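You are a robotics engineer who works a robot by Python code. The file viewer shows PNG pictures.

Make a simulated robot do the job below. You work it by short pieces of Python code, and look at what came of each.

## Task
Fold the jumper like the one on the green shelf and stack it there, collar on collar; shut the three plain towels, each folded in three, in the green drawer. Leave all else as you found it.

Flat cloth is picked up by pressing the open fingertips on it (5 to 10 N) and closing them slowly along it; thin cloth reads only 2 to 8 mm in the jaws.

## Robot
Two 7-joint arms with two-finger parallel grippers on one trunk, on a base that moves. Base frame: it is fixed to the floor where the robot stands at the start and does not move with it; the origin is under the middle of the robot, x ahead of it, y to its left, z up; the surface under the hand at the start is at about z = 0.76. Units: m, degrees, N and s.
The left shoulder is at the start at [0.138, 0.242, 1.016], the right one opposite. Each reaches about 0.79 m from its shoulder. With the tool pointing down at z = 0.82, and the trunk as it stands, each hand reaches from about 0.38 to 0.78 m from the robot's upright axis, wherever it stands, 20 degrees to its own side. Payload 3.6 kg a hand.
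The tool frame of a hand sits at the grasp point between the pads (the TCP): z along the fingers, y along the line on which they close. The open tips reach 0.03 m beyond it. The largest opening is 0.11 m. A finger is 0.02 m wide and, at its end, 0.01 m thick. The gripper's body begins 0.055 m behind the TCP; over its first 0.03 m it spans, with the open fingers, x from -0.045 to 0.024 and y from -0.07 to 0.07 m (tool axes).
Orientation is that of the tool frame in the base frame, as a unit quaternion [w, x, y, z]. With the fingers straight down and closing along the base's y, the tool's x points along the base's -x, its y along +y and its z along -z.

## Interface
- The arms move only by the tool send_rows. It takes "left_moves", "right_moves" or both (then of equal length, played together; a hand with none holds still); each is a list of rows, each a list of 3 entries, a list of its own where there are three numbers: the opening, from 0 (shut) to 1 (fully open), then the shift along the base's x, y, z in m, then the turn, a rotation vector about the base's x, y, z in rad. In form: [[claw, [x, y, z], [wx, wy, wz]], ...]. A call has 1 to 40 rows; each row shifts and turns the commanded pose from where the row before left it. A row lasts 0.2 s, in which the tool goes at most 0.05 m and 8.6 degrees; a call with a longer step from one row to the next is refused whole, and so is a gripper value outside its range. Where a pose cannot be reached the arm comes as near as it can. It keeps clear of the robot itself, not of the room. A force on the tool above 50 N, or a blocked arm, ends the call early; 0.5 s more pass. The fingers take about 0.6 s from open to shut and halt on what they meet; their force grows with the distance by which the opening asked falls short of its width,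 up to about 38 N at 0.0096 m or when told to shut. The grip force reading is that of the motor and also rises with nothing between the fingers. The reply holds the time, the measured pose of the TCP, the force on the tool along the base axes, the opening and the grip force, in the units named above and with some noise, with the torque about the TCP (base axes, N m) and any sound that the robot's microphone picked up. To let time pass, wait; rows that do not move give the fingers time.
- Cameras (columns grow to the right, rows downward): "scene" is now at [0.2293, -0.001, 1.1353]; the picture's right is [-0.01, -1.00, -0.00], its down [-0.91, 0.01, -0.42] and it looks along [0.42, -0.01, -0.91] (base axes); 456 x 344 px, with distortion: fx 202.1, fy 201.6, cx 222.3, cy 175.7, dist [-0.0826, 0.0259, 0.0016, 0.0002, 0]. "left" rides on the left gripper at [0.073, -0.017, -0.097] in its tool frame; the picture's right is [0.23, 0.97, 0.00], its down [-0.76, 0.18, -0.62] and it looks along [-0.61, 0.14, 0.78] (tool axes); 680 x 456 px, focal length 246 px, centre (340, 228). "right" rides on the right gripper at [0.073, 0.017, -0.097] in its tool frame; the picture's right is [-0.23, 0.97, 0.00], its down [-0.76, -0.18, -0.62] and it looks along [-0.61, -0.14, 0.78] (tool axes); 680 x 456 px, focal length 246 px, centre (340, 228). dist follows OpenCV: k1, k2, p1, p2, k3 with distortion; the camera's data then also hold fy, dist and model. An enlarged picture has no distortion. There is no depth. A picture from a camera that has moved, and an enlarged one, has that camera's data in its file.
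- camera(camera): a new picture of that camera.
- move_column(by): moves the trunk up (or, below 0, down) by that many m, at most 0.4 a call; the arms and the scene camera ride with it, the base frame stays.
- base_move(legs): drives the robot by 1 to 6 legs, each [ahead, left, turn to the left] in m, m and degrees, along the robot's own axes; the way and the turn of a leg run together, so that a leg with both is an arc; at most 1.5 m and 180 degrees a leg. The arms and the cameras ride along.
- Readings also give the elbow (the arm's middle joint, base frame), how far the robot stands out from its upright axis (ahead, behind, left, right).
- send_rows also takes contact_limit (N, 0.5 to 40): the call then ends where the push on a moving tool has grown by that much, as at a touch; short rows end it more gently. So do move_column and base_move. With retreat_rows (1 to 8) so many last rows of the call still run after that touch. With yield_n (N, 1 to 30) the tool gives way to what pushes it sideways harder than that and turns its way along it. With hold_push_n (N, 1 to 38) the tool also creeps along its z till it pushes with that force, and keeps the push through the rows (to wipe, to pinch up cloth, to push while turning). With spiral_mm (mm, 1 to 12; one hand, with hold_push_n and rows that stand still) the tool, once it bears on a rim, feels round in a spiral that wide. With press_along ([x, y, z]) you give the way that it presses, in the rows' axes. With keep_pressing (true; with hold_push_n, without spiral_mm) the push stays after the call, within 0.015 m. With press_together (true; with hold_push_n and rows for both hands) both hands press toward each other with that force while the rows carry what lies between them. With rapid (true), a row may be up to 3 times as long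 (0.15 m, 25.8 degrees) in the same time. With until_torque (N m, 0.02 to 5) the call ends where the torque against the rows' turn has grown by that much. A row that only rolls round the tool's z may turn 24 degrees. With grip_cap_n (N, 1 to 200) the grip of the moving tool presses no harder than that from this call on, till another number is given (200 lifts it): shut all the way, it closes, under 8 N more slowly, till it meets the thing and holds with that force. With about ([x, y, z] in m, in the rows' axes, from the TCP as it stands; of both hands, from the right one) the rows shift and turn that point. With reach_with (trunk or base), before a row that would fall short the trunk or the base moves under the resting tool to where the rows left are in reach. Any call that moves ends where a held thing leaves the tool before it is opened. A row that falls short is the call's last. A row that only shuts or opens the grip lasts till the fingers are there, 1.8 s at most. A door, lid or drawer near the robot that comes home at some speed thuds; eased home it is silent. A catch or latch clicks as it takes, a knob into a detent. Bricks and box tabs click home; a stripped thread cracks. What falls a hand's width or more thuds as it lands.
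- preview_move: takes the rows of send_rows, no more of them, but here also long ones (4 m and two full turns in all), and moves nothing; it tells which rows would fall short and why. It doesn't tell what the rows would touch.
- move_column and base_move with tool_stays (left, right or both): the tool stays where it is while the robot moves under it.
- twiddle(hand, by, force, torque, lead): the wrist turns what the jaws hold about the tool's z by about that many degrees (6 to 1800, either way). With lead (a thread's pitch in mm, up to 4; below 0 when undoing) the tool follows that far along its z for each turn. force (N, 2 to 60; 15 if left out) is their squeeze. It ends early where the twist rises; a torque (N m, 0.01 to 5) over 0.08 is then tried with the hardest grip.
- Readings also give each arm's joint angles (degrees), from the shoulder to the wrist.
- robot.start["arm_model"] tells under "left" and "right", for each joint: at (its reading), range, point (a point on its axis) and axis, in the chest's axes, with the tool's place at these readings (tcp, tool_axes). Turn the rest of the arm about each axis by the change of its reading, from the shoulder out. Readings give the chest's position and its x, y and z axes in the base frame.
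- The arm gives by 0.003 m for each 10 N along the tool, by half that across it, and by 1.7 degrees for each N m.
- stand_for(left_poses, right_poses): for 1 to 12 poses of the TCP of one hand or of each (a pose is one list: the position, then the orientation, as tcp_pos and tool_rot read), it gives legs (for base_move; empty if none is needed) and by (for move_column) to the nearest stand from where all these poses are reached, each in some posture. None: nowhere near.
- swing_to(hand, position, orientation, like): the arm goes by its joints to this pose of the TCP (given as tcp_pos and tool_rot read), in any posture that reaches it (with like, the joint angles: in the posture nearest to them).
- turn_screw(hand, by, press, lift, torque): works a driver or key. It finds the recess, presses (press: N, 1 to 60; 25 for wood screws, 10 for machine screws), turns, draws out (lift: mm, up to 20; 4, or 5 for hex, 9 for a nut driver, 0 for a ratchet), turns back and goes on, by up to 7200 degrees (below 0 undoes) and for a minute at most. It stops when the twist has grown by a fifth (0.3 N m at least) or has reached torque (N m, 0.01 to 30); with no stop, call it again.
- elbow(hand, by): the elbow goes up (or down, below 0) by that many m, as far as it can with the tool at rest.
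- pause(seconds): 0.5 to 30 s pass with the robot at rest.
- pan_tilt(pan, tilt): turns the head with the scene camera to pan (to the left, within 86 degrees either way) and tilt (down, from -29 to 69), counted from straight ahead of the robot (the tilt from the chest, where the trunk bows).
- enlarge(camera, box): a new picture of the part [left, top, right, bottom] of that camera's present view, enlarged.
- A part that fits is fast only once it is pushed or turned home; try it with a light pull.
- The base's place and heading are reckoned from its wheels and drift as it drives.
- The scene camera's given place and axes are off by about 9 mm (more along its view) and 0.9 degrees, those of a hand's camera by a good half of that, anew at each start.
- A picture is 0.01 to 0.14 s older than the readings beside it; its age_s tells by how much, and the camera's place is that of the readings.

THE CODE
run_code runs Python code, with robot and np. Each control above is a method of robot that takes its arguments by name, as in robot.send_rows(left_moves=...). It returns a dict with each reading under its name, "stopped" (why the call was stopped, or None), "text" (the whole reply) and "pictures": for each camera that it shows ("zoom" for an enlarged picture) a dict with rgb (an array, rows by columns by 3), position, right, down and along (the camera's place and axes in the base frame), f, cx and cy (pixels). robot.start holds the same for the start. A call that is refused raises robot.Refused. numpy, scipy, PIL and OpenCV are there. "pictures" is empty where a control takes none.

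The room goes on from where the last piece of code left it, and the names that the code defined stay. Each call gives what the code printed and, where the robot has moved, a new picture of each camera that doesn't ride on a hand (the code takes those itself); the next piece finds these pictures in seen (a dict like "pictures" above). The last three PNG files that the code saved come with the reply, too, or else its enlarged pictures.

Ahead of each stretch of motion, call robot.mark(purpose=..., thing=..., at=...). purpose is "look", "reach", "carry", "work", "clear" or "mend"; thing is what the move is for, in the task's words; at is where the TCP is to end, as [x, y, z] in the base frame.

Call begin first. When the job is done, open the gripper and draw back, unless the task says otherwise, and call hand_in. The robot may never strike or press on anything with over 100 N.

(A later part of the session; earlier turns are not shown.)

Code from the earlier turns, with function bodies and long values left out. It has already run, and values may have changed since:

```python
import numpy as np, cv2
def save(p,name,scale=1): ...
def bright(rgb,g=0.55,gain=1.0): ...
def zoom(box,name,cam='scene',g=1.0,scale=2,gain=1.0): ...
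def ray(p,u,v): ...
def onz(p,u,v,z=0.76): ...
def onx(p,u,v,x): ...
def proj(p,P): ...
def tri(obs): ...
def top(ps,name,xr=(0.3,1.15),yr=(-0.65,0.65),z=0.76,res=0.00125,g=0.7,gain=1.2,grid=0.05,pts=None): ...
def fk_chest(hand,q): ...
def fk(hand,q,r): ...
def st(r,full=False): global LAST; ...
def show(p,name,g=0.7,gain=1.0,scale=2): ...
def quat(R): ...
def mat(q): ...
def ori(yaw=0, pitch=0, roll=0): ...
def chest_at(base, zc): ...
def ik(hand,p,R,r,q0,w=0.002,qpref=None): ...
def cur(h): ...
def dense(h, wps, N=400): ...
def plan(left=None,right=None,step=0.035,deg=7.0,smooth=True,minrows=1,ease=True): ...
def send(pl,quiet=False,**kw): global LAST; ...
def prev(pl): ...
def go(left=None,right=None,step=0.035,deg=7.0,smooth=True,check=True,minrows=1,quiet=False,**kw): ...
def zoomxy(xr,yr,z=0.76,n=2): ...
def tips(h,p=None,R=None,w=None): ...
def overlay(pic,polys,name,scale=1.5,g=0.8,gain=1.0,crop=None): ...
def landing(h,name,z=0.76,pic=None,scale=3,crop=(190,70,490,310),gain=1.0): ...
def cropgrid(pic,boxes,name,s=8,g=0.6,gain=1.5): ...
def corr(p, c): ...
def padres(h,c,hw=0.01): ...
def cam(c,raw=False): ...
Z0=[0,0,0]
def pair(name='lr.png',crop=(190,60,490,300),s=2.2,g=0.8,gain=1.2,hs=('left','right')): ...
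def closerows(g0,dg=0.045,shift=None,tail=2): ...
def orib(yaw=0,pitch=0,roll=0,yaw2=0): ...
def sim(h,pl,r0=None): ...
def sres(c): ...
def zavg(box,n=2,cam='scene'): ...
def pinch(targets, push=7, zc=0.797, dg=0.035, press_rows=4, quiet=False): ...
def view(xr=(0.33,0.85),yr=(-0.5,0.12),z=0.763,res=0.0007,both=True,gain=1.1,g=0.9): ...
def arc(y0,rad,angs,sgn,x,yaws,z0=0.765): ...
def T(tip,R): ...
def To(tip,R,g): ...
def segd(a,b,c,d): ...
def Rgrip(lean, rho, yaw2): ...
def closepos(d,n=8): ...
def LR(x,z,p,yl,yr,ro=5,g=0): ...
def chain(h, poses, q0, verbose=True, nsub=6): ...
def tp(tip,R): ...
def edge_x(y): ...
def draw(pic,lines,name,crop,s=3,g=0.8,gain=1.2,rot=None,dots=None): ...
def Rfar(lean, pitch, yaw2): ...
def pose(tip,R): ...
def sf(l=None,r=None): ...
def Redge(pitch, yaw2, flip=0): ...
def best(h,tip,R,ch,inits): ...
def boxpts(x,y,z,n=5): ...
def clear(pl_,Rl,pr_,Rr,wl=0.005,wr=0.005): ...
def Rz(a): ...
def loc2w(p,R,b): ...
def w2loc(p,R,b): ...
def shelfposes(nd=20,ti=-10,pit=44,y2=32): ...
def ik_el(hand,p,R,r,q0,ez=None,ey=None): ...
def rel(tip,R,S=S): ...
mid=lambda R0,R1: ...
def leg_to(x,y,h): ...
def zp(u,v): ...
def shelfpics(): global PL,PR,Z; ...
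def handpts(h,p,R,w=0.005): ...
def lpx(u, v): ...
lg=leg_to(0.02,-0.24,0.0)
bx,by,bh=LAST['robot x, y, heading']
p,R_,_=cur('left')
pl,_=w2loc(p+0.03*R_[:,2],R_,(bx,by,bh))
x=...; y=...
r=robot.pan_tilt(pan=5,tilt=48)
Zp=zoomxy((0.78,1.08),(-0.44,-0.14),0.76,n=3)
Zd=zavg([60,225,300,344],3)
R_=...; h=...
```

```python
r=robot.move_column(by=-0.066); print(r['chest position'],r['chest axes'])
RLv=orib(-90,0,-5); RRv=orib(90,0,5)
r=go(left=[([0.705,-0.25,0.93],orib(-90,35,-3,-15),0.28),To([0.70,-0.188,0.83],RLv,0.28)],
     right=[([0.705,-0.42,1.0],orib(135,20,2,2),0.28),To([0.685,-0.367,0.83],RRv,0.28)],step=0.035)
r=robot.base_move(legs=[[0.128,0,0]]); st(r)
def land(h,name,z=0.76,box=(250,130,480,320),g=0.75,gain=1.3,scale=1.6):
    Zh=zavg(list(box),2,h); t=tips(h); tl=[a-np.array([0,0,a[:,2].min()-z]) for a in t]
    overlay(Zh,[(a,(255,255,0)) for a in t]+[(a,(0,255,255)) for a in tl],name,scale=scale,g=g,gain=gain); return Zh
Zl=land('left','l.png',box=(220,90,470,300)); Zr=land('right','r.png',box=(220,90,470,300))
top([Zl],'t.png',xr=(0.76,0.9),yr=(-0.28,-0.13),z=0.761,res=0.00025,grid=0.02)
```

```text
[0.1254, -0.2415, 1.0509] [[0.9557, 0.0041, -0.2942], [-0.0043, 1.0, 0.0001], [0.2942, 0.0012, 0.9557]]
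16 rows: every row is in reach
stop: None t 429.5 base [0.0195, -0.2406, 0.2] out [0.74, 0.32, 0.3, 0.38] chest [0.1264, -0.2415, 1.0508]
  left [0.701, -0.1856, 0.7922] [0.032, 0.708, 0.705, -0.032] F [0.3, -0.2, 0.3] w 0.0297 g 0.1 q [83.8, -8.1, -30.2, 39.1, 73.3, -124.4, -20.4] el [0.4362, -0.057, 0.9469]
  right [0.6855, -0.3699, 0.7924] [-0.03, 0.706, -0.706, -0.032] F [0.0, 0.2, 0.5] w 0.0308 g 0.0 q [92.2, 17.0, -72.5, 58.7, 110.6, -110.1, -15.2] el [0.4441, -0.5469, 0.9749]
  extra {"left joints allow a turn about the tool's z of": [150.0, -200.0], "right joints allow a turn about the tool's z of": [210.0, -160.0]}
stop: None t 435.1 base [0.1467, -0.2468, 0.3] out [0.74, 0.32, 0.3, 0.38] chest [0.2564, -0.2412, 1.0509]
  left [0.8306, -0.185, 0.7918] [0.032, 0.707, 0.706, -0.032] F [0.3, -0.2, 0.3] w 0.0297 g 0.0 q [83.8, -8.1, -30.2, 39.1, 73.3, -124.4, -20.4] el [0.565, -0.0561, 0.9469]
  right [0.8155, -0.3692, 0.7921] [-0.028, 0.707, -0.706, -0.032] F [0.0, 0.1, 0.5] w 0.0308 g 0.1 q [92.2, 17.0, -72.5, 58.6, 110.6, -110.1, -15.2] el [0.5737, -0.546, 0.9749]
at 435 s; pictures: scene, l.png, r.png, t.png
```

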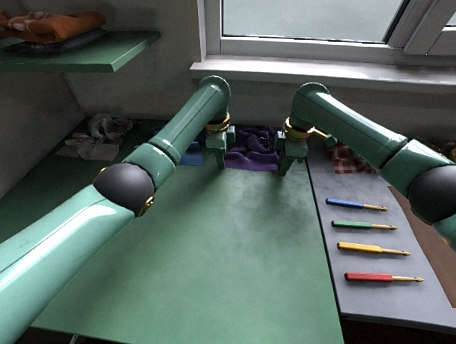

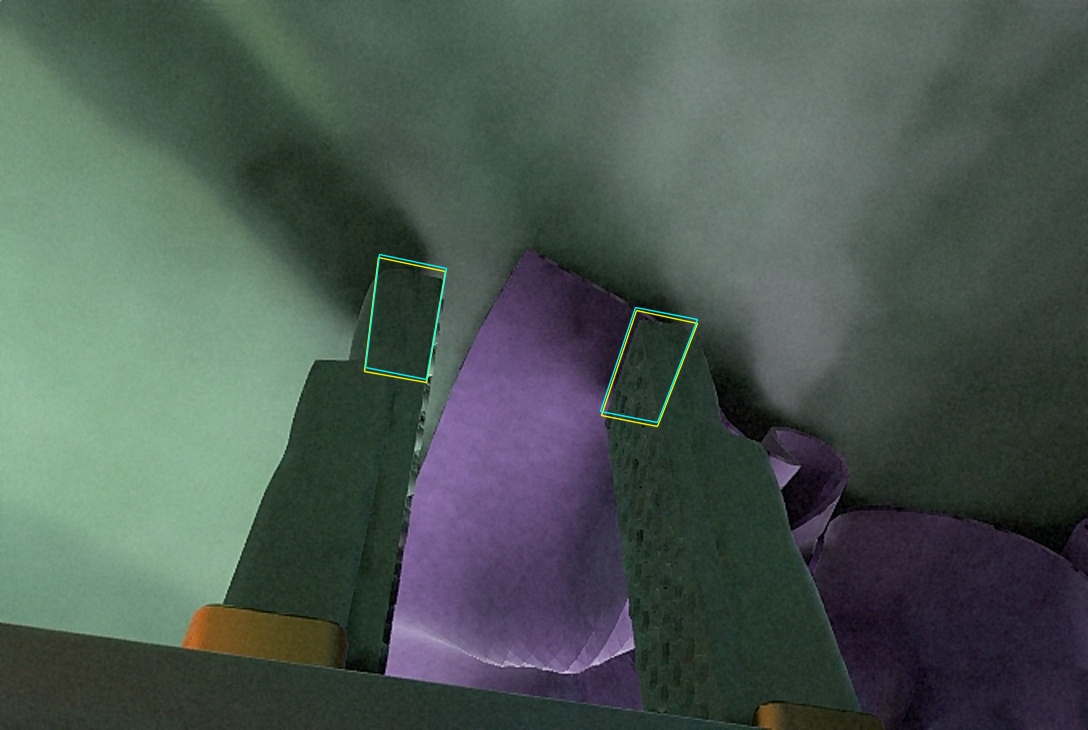

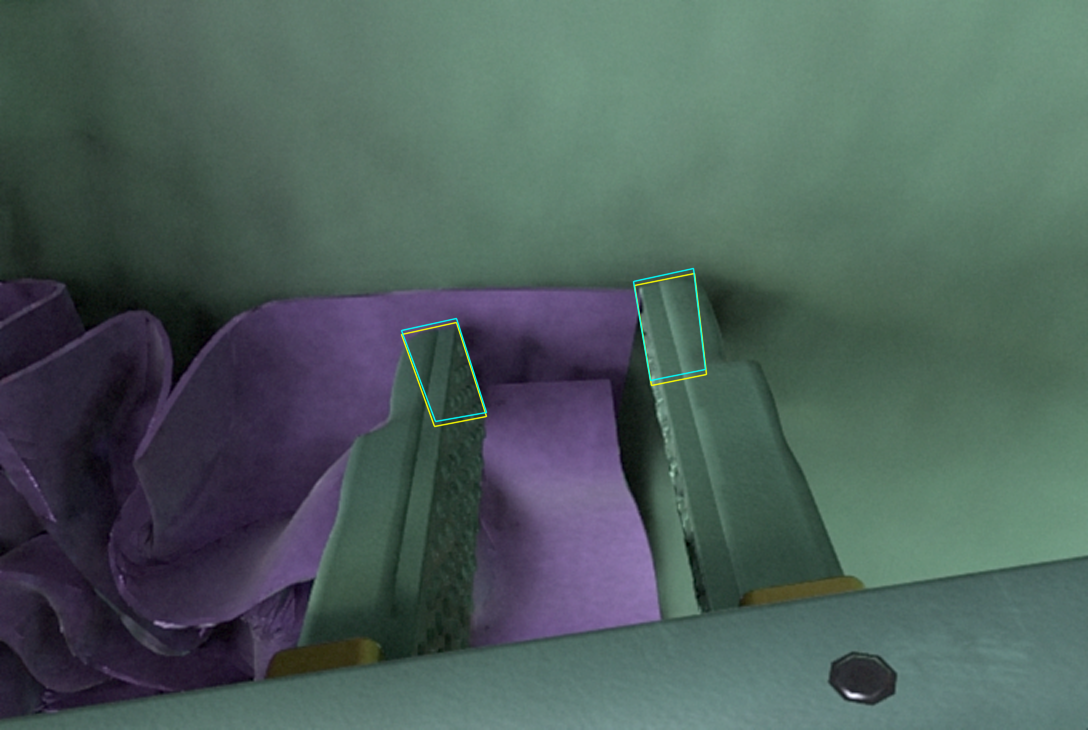

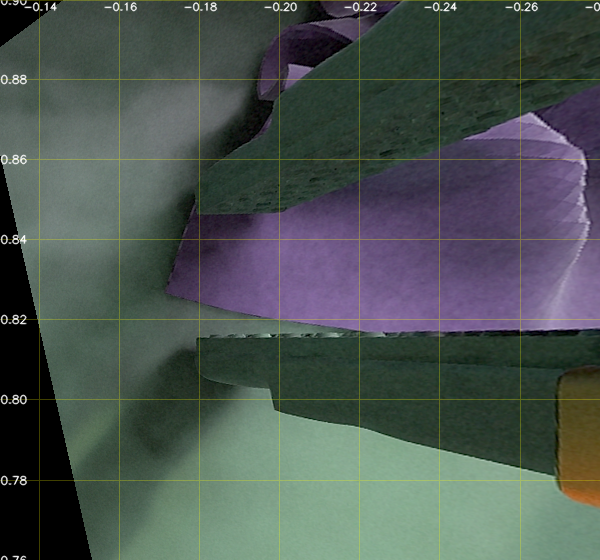

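```python
def col(by,**k):
    r=robot.move_column(by=by,**k); st(r); return r
def drive(x,y,h=0.0,**k):
    r=robot.base_move(legs=[leg_to(x,y,h)],**k); st(r); return r
def elb(h,by):
    global LAST
    r=robot.elbow(hand=h,by=by); LAST=r; print('elbow',r[h+'_elbow']); return r
def head(p,t):
    global LAST
    LAST=robot.pan_tilt(pan=p,tilt=t); return LAST
TRUNK=[(1.023,0.117,19.3),(1.0509,0.107,17.1),(1.1228,0.077,12.2),(1.2015,0.0503,7.8),(1.3815,0.011,1.7)]
robot.mark(purpose='reach',thing='purple towel (near corners)',at=[0.842,-0.19,0.79])
g0=0.27
r=go(left=[To([0.833,-0.188,0.771],RLv,g0),To([0.842,-0.19,0.771],RLv,g0),To([0.8425,-0.19,0.764],RLv,g0)],
     right=[To([0.816,-0.370,0.771],RRv,g0),To([0.821,-0.374,0.770],RRv,g0),To([0.8215,-0.3745,0.764],RRv,g0)],step=0.008,quiet=True)
r=send({'left_moves':[[g0,Z0,Z0]]*5,'right_moves':[[g0,Z0,Z0]]*5},hold_push_n=7)
print(r['left_torque'],r['right_torque'])
Zl=land('left','l.png',box=(250,130,450,300)); Zr=land('right','r.png',box=(240,130,440,300))
```

```text
5 rows: every row is in reach
stop: None t 438.4 base [0.1466, -0.2468, 0.3] out [0.75, 0.32, 0.3, 0.38] chest [0.255, -0.2411, 1.0511]
  left [0.8424, -0.1877, 0.7897] [0.035, 0.707, 0.706, -0.029] F [-0.4, 1.2, 7.2] w 0.0297 g 0.0 q [89.0, -10.5, -31.8, 26.8, 69.6, -114.7, -28.6] el [0.57, -0.07, 0.9738]
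  right [0.821, -0.3759, 0.7888] [0.035, -0.706, 0.707, 0.026] F [1.3, 0.0, 7.0] w 0.028 g 0.7 q [91.7, 17.1, -71.9, 57.2, 108.7, -108.8, -17.3] el [0.5739, -0.546, 0.9731]
  extra {'left_mean force': [0.32, 0.72, 4.58], 'right_mean force': [-0.09, -0.16, 5.12], "left joints allow a turn about the tool's z of": [140.0, -200.0], "right joints allow a turn about the tool's z of": [200.0, -150.0]}
[0.04, -0.07, 0.02] [-0.05, -0.18, 0.0]
at 438 s; pictures: scene, l.png, r.png
```

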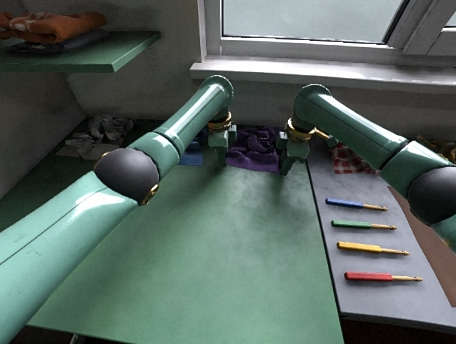

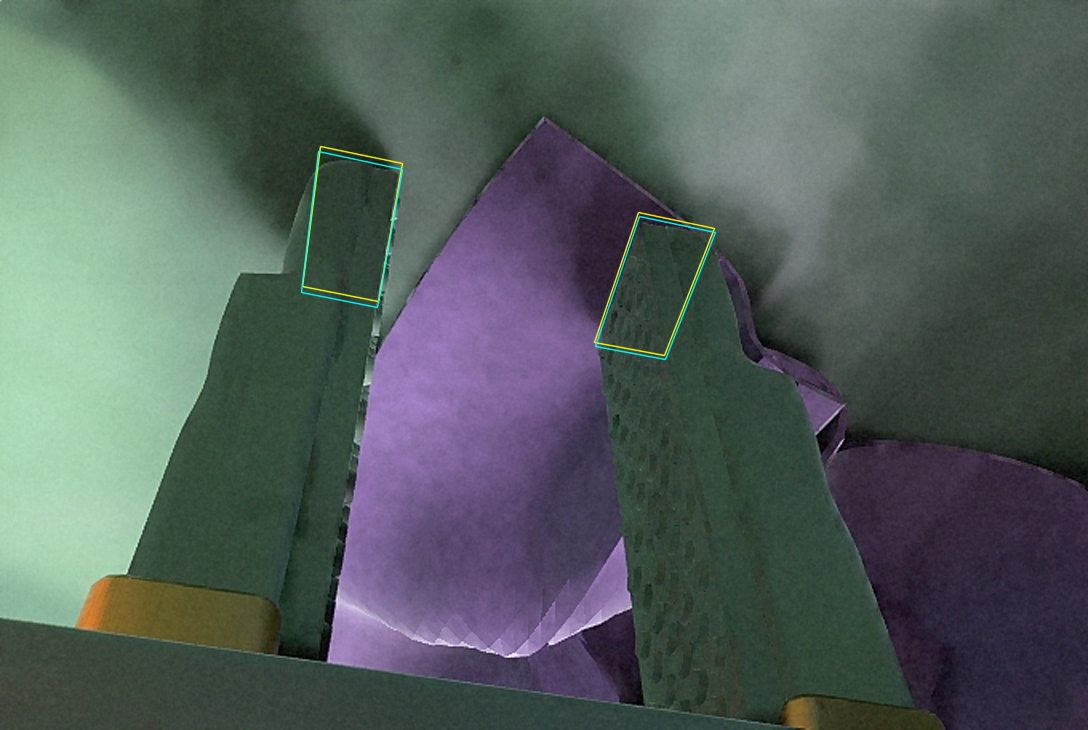

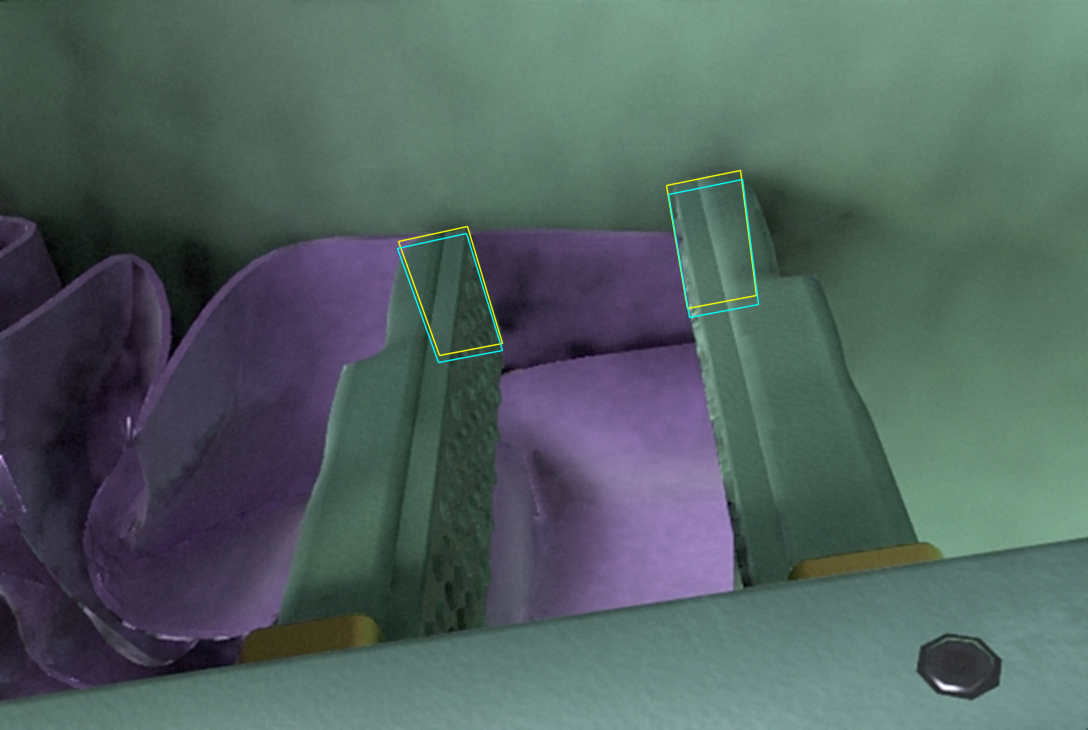

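```python
def tilt_rows(deg,g,n=2):
    w=np.radians(-deg)/n
    return [[g,[float(0.03*w),0,0],[0,float(w),0]]]*n+[[g,Z0,Z0]]
r=send({'left_moves':tilt_rows(1.5,g0),'right_moves':tilt_rows(1.2,g0)},hold_push_n=7,quiet=True)
print(r['left_torque'],r['right_torque'],r['left_wrist_force'],r['right_wrist_force'],r['left_tcp_pos'],r['right_tcp_pos'])
```

```text
[0.1, -0.09, 0.02] [-0.02, 0.06, -0.01] [0.8, 1.0, 6.1] [-0.9, 0.7, 7.8] [0.8411, -0.1887, 0.7888] [0.8206, -0.376, 0.7887]
at 439 s; pictures: scene
```

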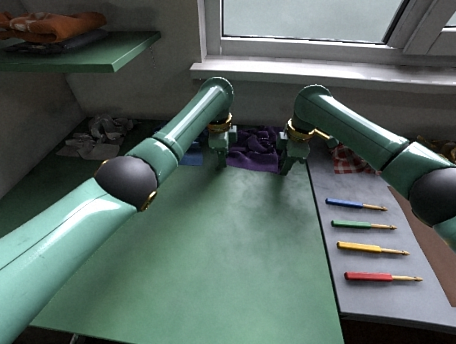

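```python
def crows(g0,sh,n=6,tilt=0.0):
    gs=list(np.linspace(g0,0.11,n)[1:])+[0.0]; gp=g0; rows=[]
    for i,g in enumerate(gs):
        f=1.0/len(gs); w=np.radians(-tilt)/2 if i<2 else 0.0
        rows.append([float(g),[float(sh[0]*f+0.03*w),float(sh[1]*f),0.0],[0.0,float(w),0.0]])
    return rows+[[0.0,Z0,Z0]]*2
r=send({'left_moves':crows(g0,[0.009,0],tilt=0.8),'right_moves':crows(g0,[0.009,0])},hold_push_n=7)
robot.mark(purpose='carry',thing='purple towel (lift and spread)',at=[0.74,-0.13,1.1])
pl_,Rl_,_=cur('left'); pr_,Rr_,_=cur('right')
r=go(left=[T([0.84,-0.185,0.785],RLv),T([0.815,-0.172,0.82],RLv)],right=[T([0.825,-0.376,0.785],RRv),T([0.805,-0.385,0.82],RRv)],step=0.02)
pair(crop=(140,60,540,360),s=1.7)
Z=zoomxy((0.72,1.08),(-0.46,-0.1),0.78,n=2); show(Z,'z1.png',0.7,1.4)
```

```text
stop: None t 441.1 base [0.1466, -0.2468, 0.3] out [0.75, 0.32, 0.3, 0.38] chest [0.2549, -0.2412, 1.0511]
  left [0.8495, -0.1887, 0.7894] [0.047, 0.708, 0.704, -0.016] F [-0.1, -0.7, 6.2] w 0.0017 g 38.1 q [89.6, -10.7, -32.6, 25.6, 67.8, -111.0, -30.9] el [0.57, -0.0711, 0.9769]
  right [0.8288, -0.3759, 0.7887] [0.041, -0.706, 0.707, 0.022] F [-1.2, 0.1, 6.5] w 0.0 g 29.7 q [91.9, 16.0, -71.4, 54.6, 107.4, -107.7, -19.4] el [0.575, -0.54, 0.9739]
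  extra {'left_mean force': [-1.01, 0.19, 6.89], 'right_mean force': [-1.02, -0.08, 6.89], "left joints allow a turn about the tool's z of": [140.0, -210.0], "right joints allow a turn about the tool's z of": [200.0, -150.0]}
5 rows: every row is in reach
stop: None t 442.7 base [0.1466, -0.2468, 0.3] out [0.72, 0.32, 0.3, 0.41] chest [0.2562, -0.2413, 1.0511]
  left [0.8156, -0.1683, 0.8463] [0.031, 0.705, 0.708, -0.031] F [0.5, -0.1, 0.0] w 0.0017 g 38.3 q [82.4, -5.7, -25.8, 53.1, 87.6, -147.3, -2.0] el [0.5649, -0.0409, 0.9399]
  right [0.8061, -0.3878, 0.8458] [-0.029, 0.708, -0.704, -0.032] F [0.1, 0.3, 0.0] w 0.0 g 29.4 q [96.5, 21.9, -71.6, 65.6, 118.3, -117.7, -8.8] el [0.5721, -0.572, 1.0]
  extra {"left joints allow a turn about the tool's z of": [170.0, -190.0], "right joints allow a turn about the tool's z of": [210.0, -180.0]}
at 443 s; pictures: scene, lr.png, z1.png
```

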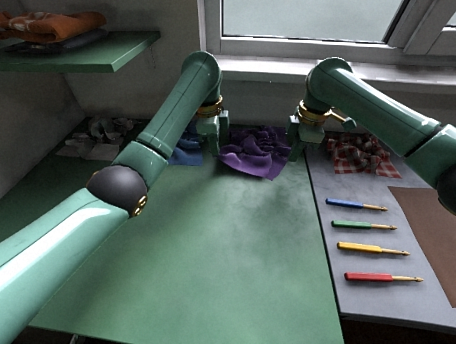

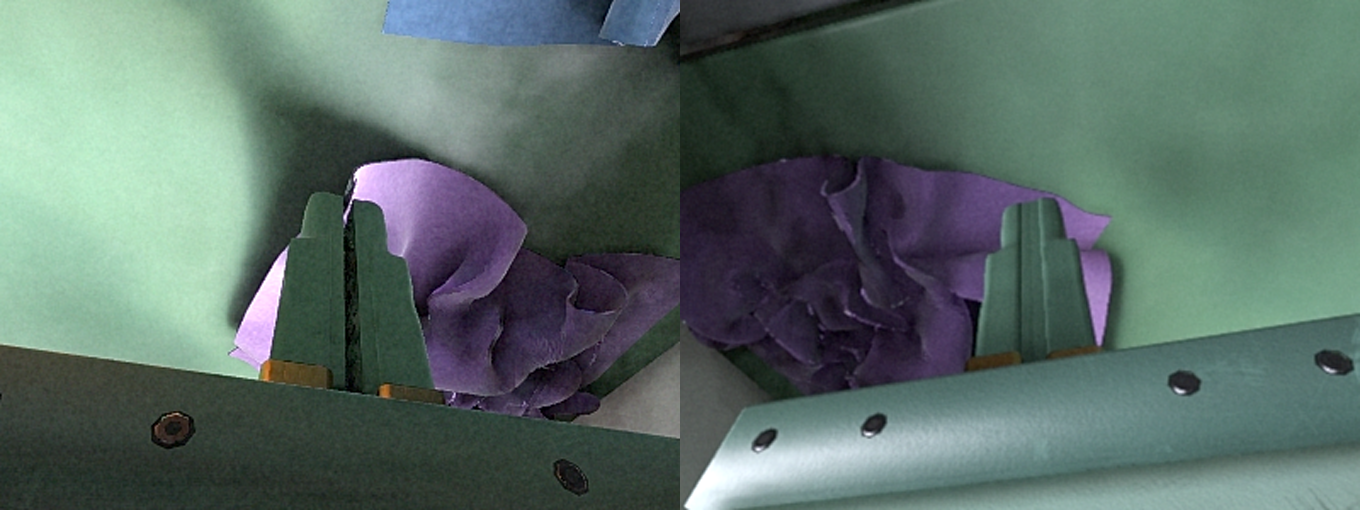

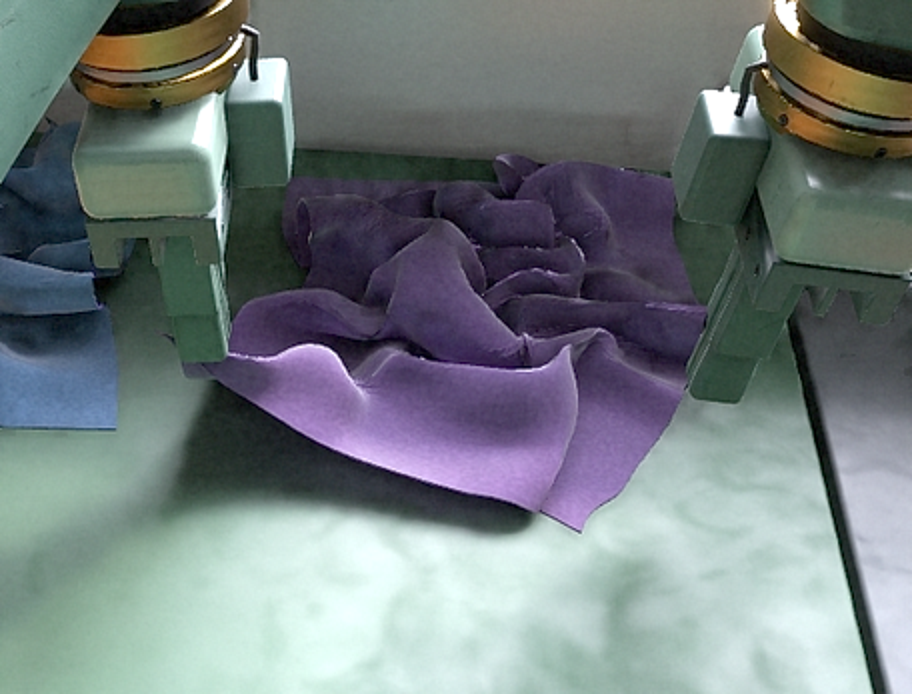

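```python
Zr=zavg([250,110,480,300],3,'right')
top([Z],'t.png',xr=(0.74,0.92),yr=(-0.42,-0.26),z=0.761,res=0.00025,grid=0.02,g=0.7,gain=1.3)
top([Zr],'t2.png',xr=(0.74,0.92),yr=(-0.42,-0.26),z=0.761,res=0.00025,grid=0.02,g=0.7,gain=1.3)
```

```text
at 443 s; pictures: t.png, t2.png
```

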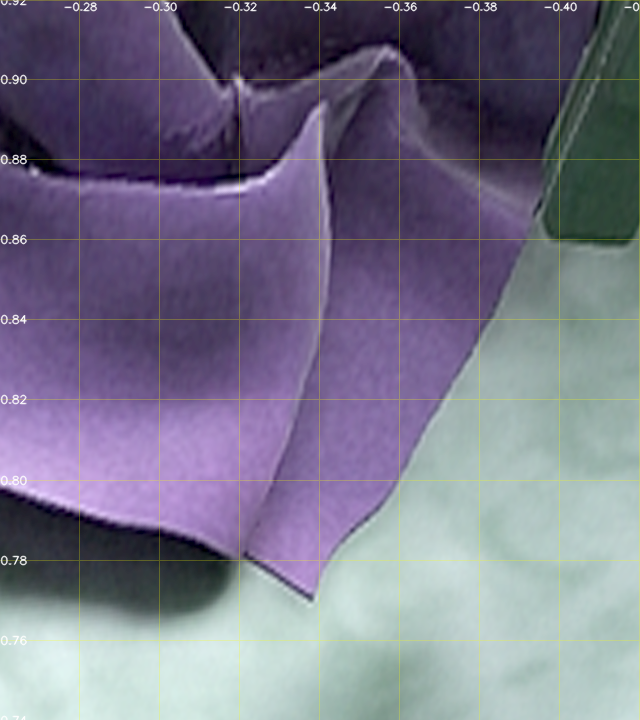

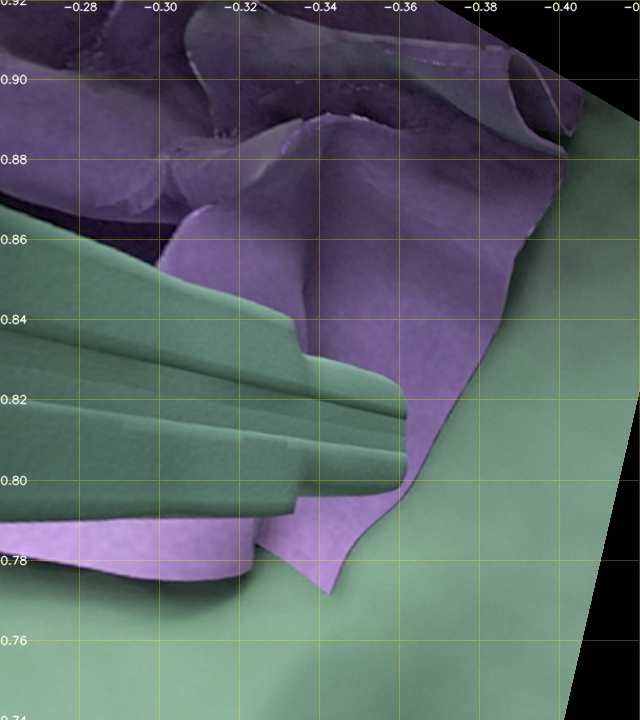

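```python
robot.mark(purpose='mend',thing='purple towel (right corner missed)',at=[0.80,-0.35,0.79])
Rp=orib(90,1.0,-1.0,-27)
r=go(right=[To([0.801,-0.365,0.795],orib(90,0.5,2,-15),g0),To([0.800,-0.3495,0.778],Rp,g0),To([0.800,-0.349,0.764],Rp,g0)],step=0.012,quiet=True)
r=send({'right_moves':[[g0,Z0,Z0]]*4},hold_push_n=7)
print(r['right_torque'],Rz(27)@np.array(r['right_torque']))
Zr=land('right','r.png',box=(240,130,440,300))
```

```text
7 rows: every row is in reach
stop: None t 445.9 base [0.1466, -0.2468, 0.3] out [0.72, 0.32, 0.3, 0.37] chest [0.2555, -0.2412, 1.0516]
  left [0.8151, -0.1682, 0.8458] [0.031, 0.705, 0.708, -0.031] F [0.1, 0.0, 0.1] w 0.0017 g 38.3 q [82.3, -5.7, -25.8, 53.0, 87.5, -147.1, -2.2] el [0.5649, -0.0409, 0.9399]
  right [0.7991, -0.3481, 0.7888] [-0.002, -0.522, 0.853, -0.009] F [0.1, -0.4, 6.6] w 0.0297 g 0.0 q [94.5, 14.8, -79.5, 62.0, 111.0, -111.0, 19.3] el [0.578, -0.533, 0.984]
  extra {'left_mean force': [0.44, -0.13, 0.06], 'right_mean force': [-0.17, 0.01, 3.89], "right joints allow a turn about the tool's z of": [160.0, -190.0]}
[0.06, 0.05, 0.0] [0.031 0.072 0.   ]
at 446 s; pictures: scene, r.png
```

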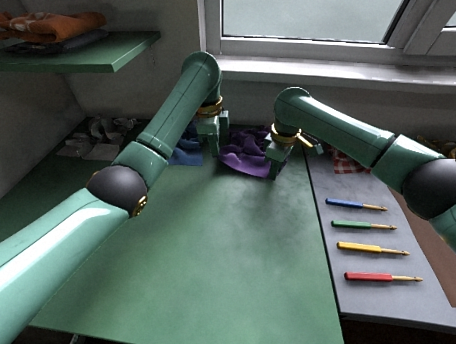

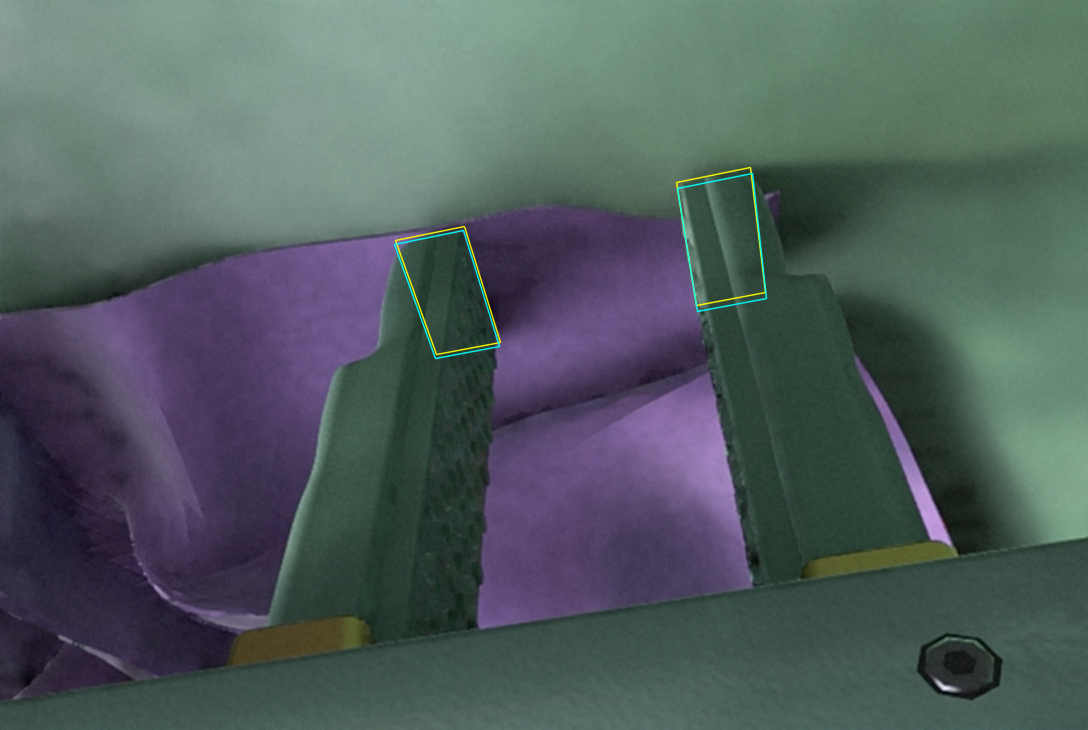

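```python
d=np.array([np.cos(np.radians(-27)),np.sin(np.radians(-27))])
r=send({'right_moves':crows(g0,0.0075*d)},hold_push_n=8)
Zr=land('right','r.png',box=(240,130,440,300))
```

```text
stop: None t 447.9 base [0.1466, -0.2468, 0.3] out [0.72, 0.32, 0.3, 0.36] chest [0.2554, -0.241, 1.0515]
  left [0.8151, -0.1682, 0.8461] [0.031, 0.705, 0.708, -0.031] F [0.1, -0.3, 0.1] w 0.0017 g 38.2 q [82.4, -5.7, -25.8, 53.0, 87.5, -147.1, -2.1] el [0.5649, -0.0409, 0.9399]
  right [0.8059, -0.3521, 0.7887] [-0.002, -0.521, 0.854, -0.008] F [-1.6, 1.1, 7.4] w 0.0017 g 37.7 q [94.5, 14.3, -79.0, 59.6, 110.6, -110.8, 17.4] el [0.5792, -0.53, 0.9841]
  extra {'left_mean force': [0.21, -0.18, 0.17], 'right_mean force': [-1.6, 0.62, 8.23], "right joints allow a turn about the tool's z of": [160.0, -190.0]}
at 448 s; pictures: scene, r.png
```

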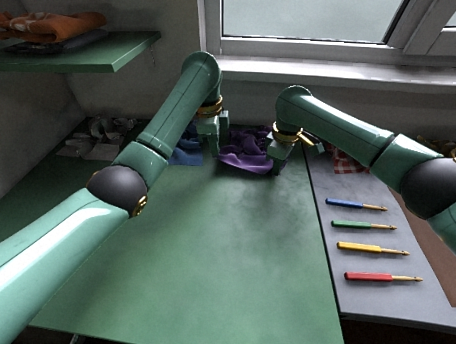

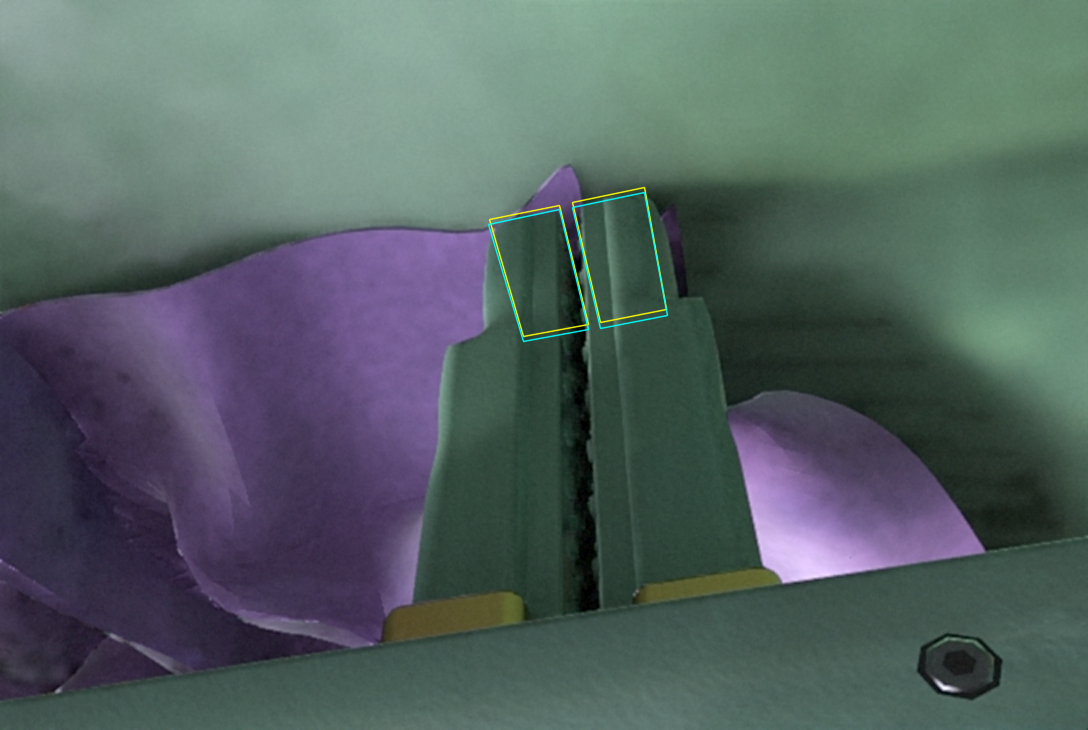

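```python
robot.mark(purpose='carry',thing='purple towel (lift and spread)',at=[0.70,-0.13,1.05])
elb('left',0.075)
RLv=orib(-90,0,-3); RRv=orib(90,0,3)
r=go(left=[T([0.80,-0.16,0.85],RLv),T([0.76,-0.145,0.93],RLv),T([0.72,-0.135,1.02],RLv)],right=[T([0.797,-0.36,0.83],orib(90,0,1,-15)),T([0.76,-0.36,0.93],RRv),T([0.72,-0.36,1.02],RRv)],step=0.03)
pair(crop=(140,60,540,360),s=1.7)
Z=zavg([130,10,380,200],2); show(Z,'z1.png',0.7,1.4)
```

```text
elbow [0.5841, 0.02, 1.0131]
11 rows: every row is in reach
stop: None t 452.2 base [0.1466, -0.2468, 0.3] out [0.63, 0.32, 0.4, 0.42] chest [0.2559, -0.2412, 1.0517]
  left [0.7206, -0.1341, 1.05] [0.018, 0.709, 0.705, -0.02] F [0.5, 0.4, -0.2] w 0.0017 g 37.7 q [126.1, 22.4, -82.7, 78.0, 155.1, -132.4, 17.5] el [0.5539, 0.0939, 1.147]
  right [0.7199, -0.3615, 1.0473] [0.016, -0.705, 0.709, 0.016] F [0.4, 0.1, 0.2] w 0.0017 g 37.7 q [124.9, 25.2, -81.3, 80.4, 155.4, -134.7, 19.9] el [0.5551, -0.5879, 1.14]
  extra {"left joints allow a turn about the tool's z of": [210.0, -180.0], "right joints allow a turn about the tool's z of": [180.0, -210.0]}
at 453 s; pictures: scene, lr.png, z1.png
```

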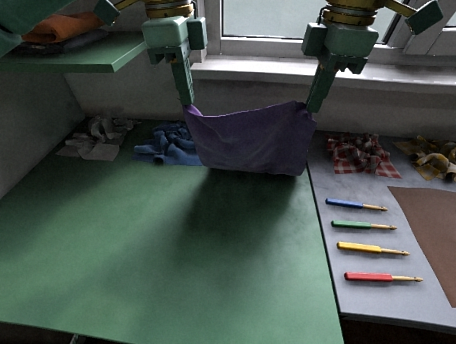

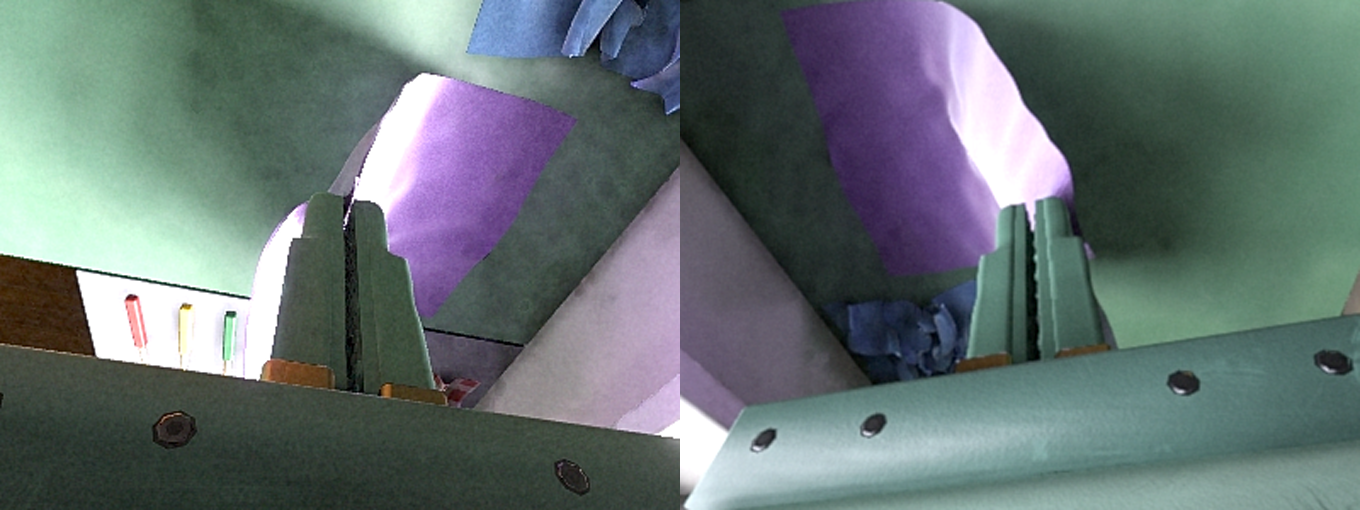

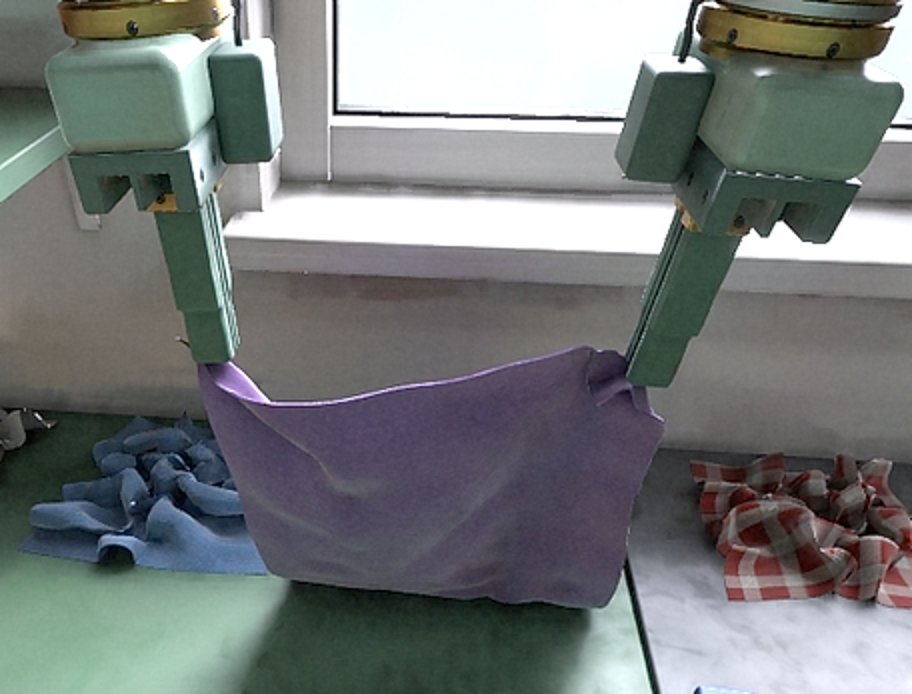

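```python
PL=cam('left'); PR=cam('right')
def px(u,v,crop=(140,60),s=1.7,off=0): return ((u-off)/s+crop[0]-0.2,v/s+crop[1]-0.2)
A=onz(PL,*px(576,119),0.76); B=onz(PR,*px(781,10,off=680),0.76); A2=onz(PR,*px(888,276,off=680),0.76)
print(A,A2,B,np.linalg.norm(A-B))
print('left contact',onz(PL,*px(428,73),0.765),'right',onz(PR,*px(935,0,off=680),0.765))
top([PL],'t.png',xr=(0.7,1.05),yr=(-0.48,-0.06),z=0.761,res=0.0006,g=0.7,gain=1.3)
top([PR],'t2.png',xr=(0.7,1.05),yr=(-0.48,-0.06),z=0.761,res=0.0006,g=0.7,gain=1.3)
```

```text
[ 0.933 -0.152  0.76 ] [ 0.933 -0.166  0.76 ] [ 0.897 -0.433  0.76 ] 0.28328384246056015
left contact [ 0.792 -0.144  0.765] right [ 0.778 -0.412  0.765]
at 453 s; pictures: t.png, t2.png
```

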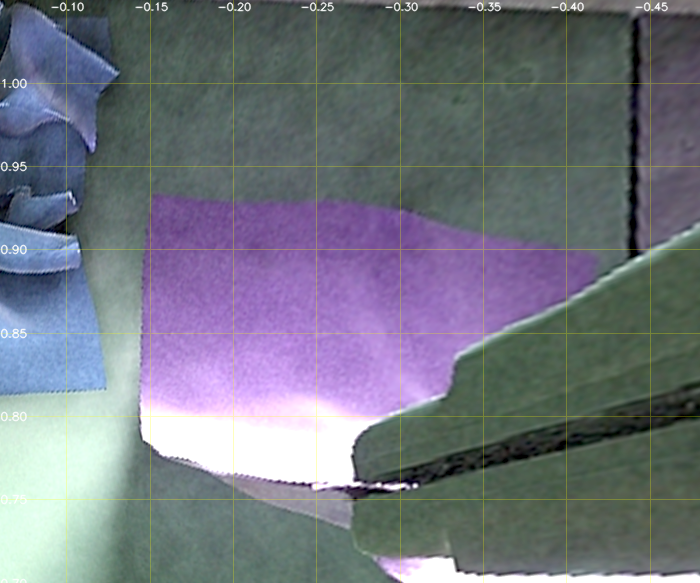

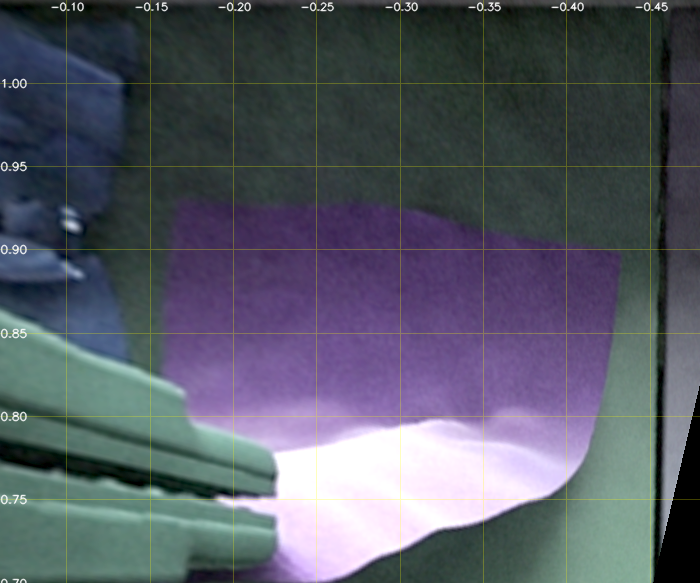

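```python
robot.mark(purpose='work',thing='purple towel (lay flat)',at=[0.35,-0.135,0.90])
drive(-0.03,-0.255,0.0)
r=go(left=[T([0.47,-0.138,0.965],RLv),T([0.40,-0.137,0.905],RLv),T([0.355,-0.137,0.885],RLv)],right=[T([0.485,-0.383,0.95],RRv),T([0.42,-0.385,0.89],RRv),T([0.375,-0.385,0.872],RRv)],step=0.025)
Z=view((0.33,0.8),(-0.46,-0.06),0.761,0.0007,True,gain=1.3,g=0.75)
```

```text
stop: None t 455.0 base [-0.0267, -0.2515, 0.1] out [0.63, 0.31, 0.4, 0.42] chest [0.0791, -0.2509, 1.0514]
  left [0.5444, -0.1449, 1.0497] [0.019, 0.71, 0.704, -0.021] F [0.3, 0.1, -0.1] w 0.0017 g 37.9 q [126.0, 22.5, -82.7, 78.0, 155.1, -132.4, 17.4] el [0.378, 0.0839, 1.147]
  right [0.5431, -0.3727, 1.0467] [0.015, -0.705, 0.709, 0.017] F [0.1, 0.1, 0.3] w 0.0017 g 37.8 q [124.9, 25.2, -81.3, 80.4, 155.4, -134.7, 19.8] el [0.3772, -0.5991, 1.1399]
11 rows: every row is in reach
stop: None t 458.3 base [-0.0265, -0.2515, 0.1] out [0.46, 0.31, 0.48, 0.5] chest [0.0789, -0.2509, 1.0513]
  left [0.3548, -0.1351, 0.9157] [0.017, 0.708, 0.706, -0.018] F [0.9, -1.2, -0.3] w 0.0017 g 38.0 q [114.3, 38.5, -83.9, 134.0, 137.0, -110.6, 41.8] el [0.356, 0.1629, 1.0821]
  right [0.3747, -0.3862, 0.9022] [0.02, -0.707, 0.707, 0.019] F [0.0, 1.4, 0.3] w 0.0017 g 37.9 q [108.4, 42.8, -81.1, 132.5, 134.9, -114.2, 38.1] el [0.3471, -0.683, 1.0559]
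  extra {"left joints allow a turn about the tool's z of": [250.0, -180.0], "right joints allow a turn about the tool's z of": [180.0, -240.0]}
at 458 s; pictures: scene, z1.png, t.png
```

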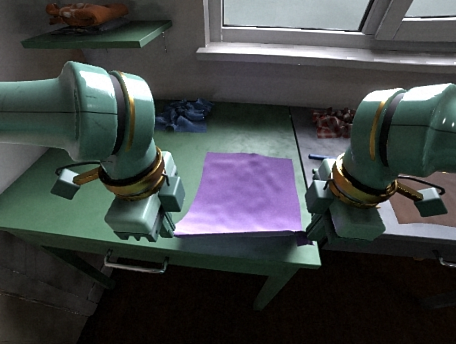

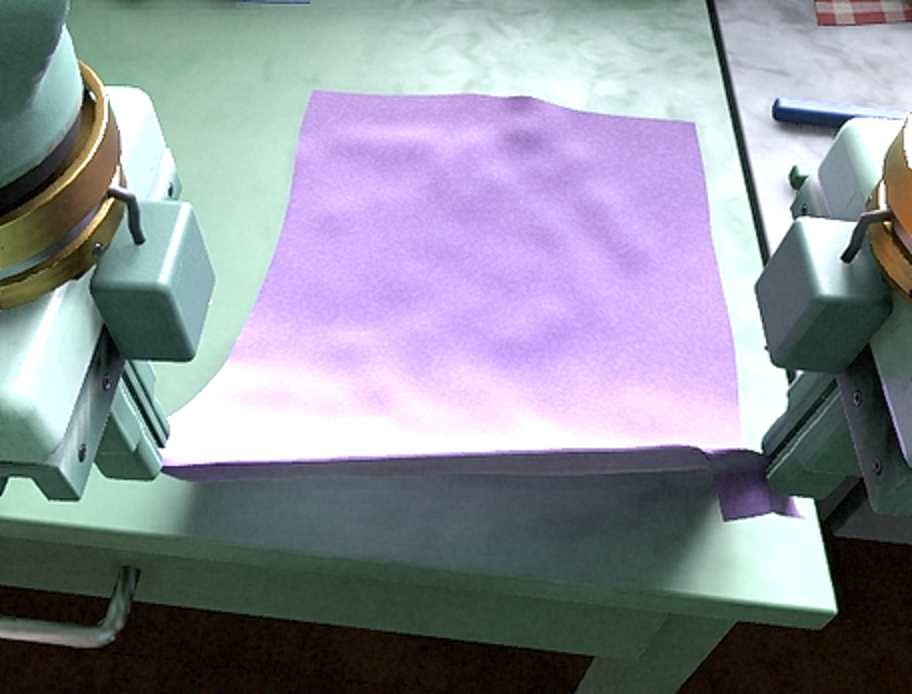

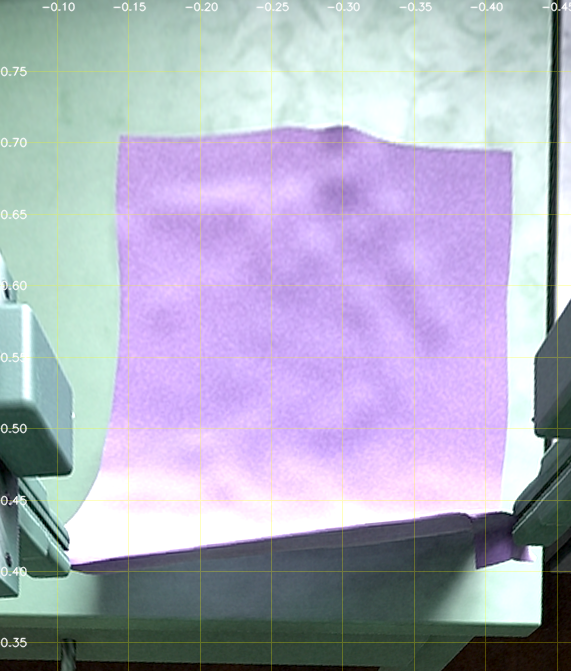

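```python
robot.mark(purpose='work',thing='purple towel (first fold)',at=[0.55,-0.154,0.80])
drive(0.015,-0.272,0.0)
def LR2(xl,zl,xr,zr,p,yl,yr,g=0,ro=3):
    return To([xl,yl,zl],orib(-90,p,-ro),g),To([xr,yr,zr],orib(90,p,ro),g)
yl,yr=-0.156,-0.401
W=[LR2(0.425,0.872,0.418,0.846,-4,yl,yr),LR2(0.495,0.84,0.458,0.826,-16,yl,yr),LR2(0.53,0.795,0.489,0.79,-27,yl,yr),LR2(0.538,0.773,0.497,0.773,-30,yl,yr)]
r=go(left=[w[0] for w in W],right=[w[1] for w in W],step=0.02)
Z=view((0.36,0.76),(-0.46,-0.08),0.762,0.0007,True,gain=1.1,g=0.85)
pair(crop=(140,60,540,360),s=1.7,g=0.9,gain=1.0)
```

```text
stop: None t 459.6 base [0.0142, -0.2727, 0.1] out [0.46, 0.32, 0.48, 0.5] chest [0.1194, -0.2712, 1.0516]
  left [0.3956, -0.1557, 0.9162] [0.018, 0.708, 0.706, -0.018] F [0.4, -0.8, 0.4] w 0.0017 g 38.0 q [114.4, 38.5, -83.9, 134.0, 137.0, -110.6, 41.8] el [0.3981, 0.1419, 1.082]
  right [0.4156, -0.4061, 0.903] [0.02, -0.706, 0.707, 0.019] F [-0.2, 1.4, 0.5] w 0.0017 g 38.3 q [108.5, 42.6, -81.2, 132.4, 134.9, -114.2, 38.1] el [0.3881, -0.703, 1.056]
12 rows: every row is in reach
stop: None t 462.5 base [0.0141, -0.2727, 0.1] out [0.69, 0.32, 0.39, 0.43] chest [0.1202, -0.2711, 1.0512]
  left [0.5535, -0.154, 0.7976] [-0.165, 0.687, 0.679, -0.201] F [0.7, -0.3, 1.3] w 0.0017 g 37.9 q [98.0, 20.1, -90.3, 68.6, 152.7, -126.8, 4.2] el [0.4371, 0.051, 0.998]
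  right [0.5127, -0.4026, 0.7979] [0.165, 0.687, -0.679, -0.2] F [0.5, 0.5, 0.4] w 0.0017 g 37.6 q [95.8, 27.9, -88.2, 83.7, 150.4, -124.4, 10.2] el [0.4231, -0.6333, 0.9899]
  extra {"left joints allow a turn about the tool's z of": [200.0, -180.0], "right joints allow a turn about the tool's z of": [190.0, -210.0]}
at 463 s; pictures: scene, z1.png, t.png, lr.png
```

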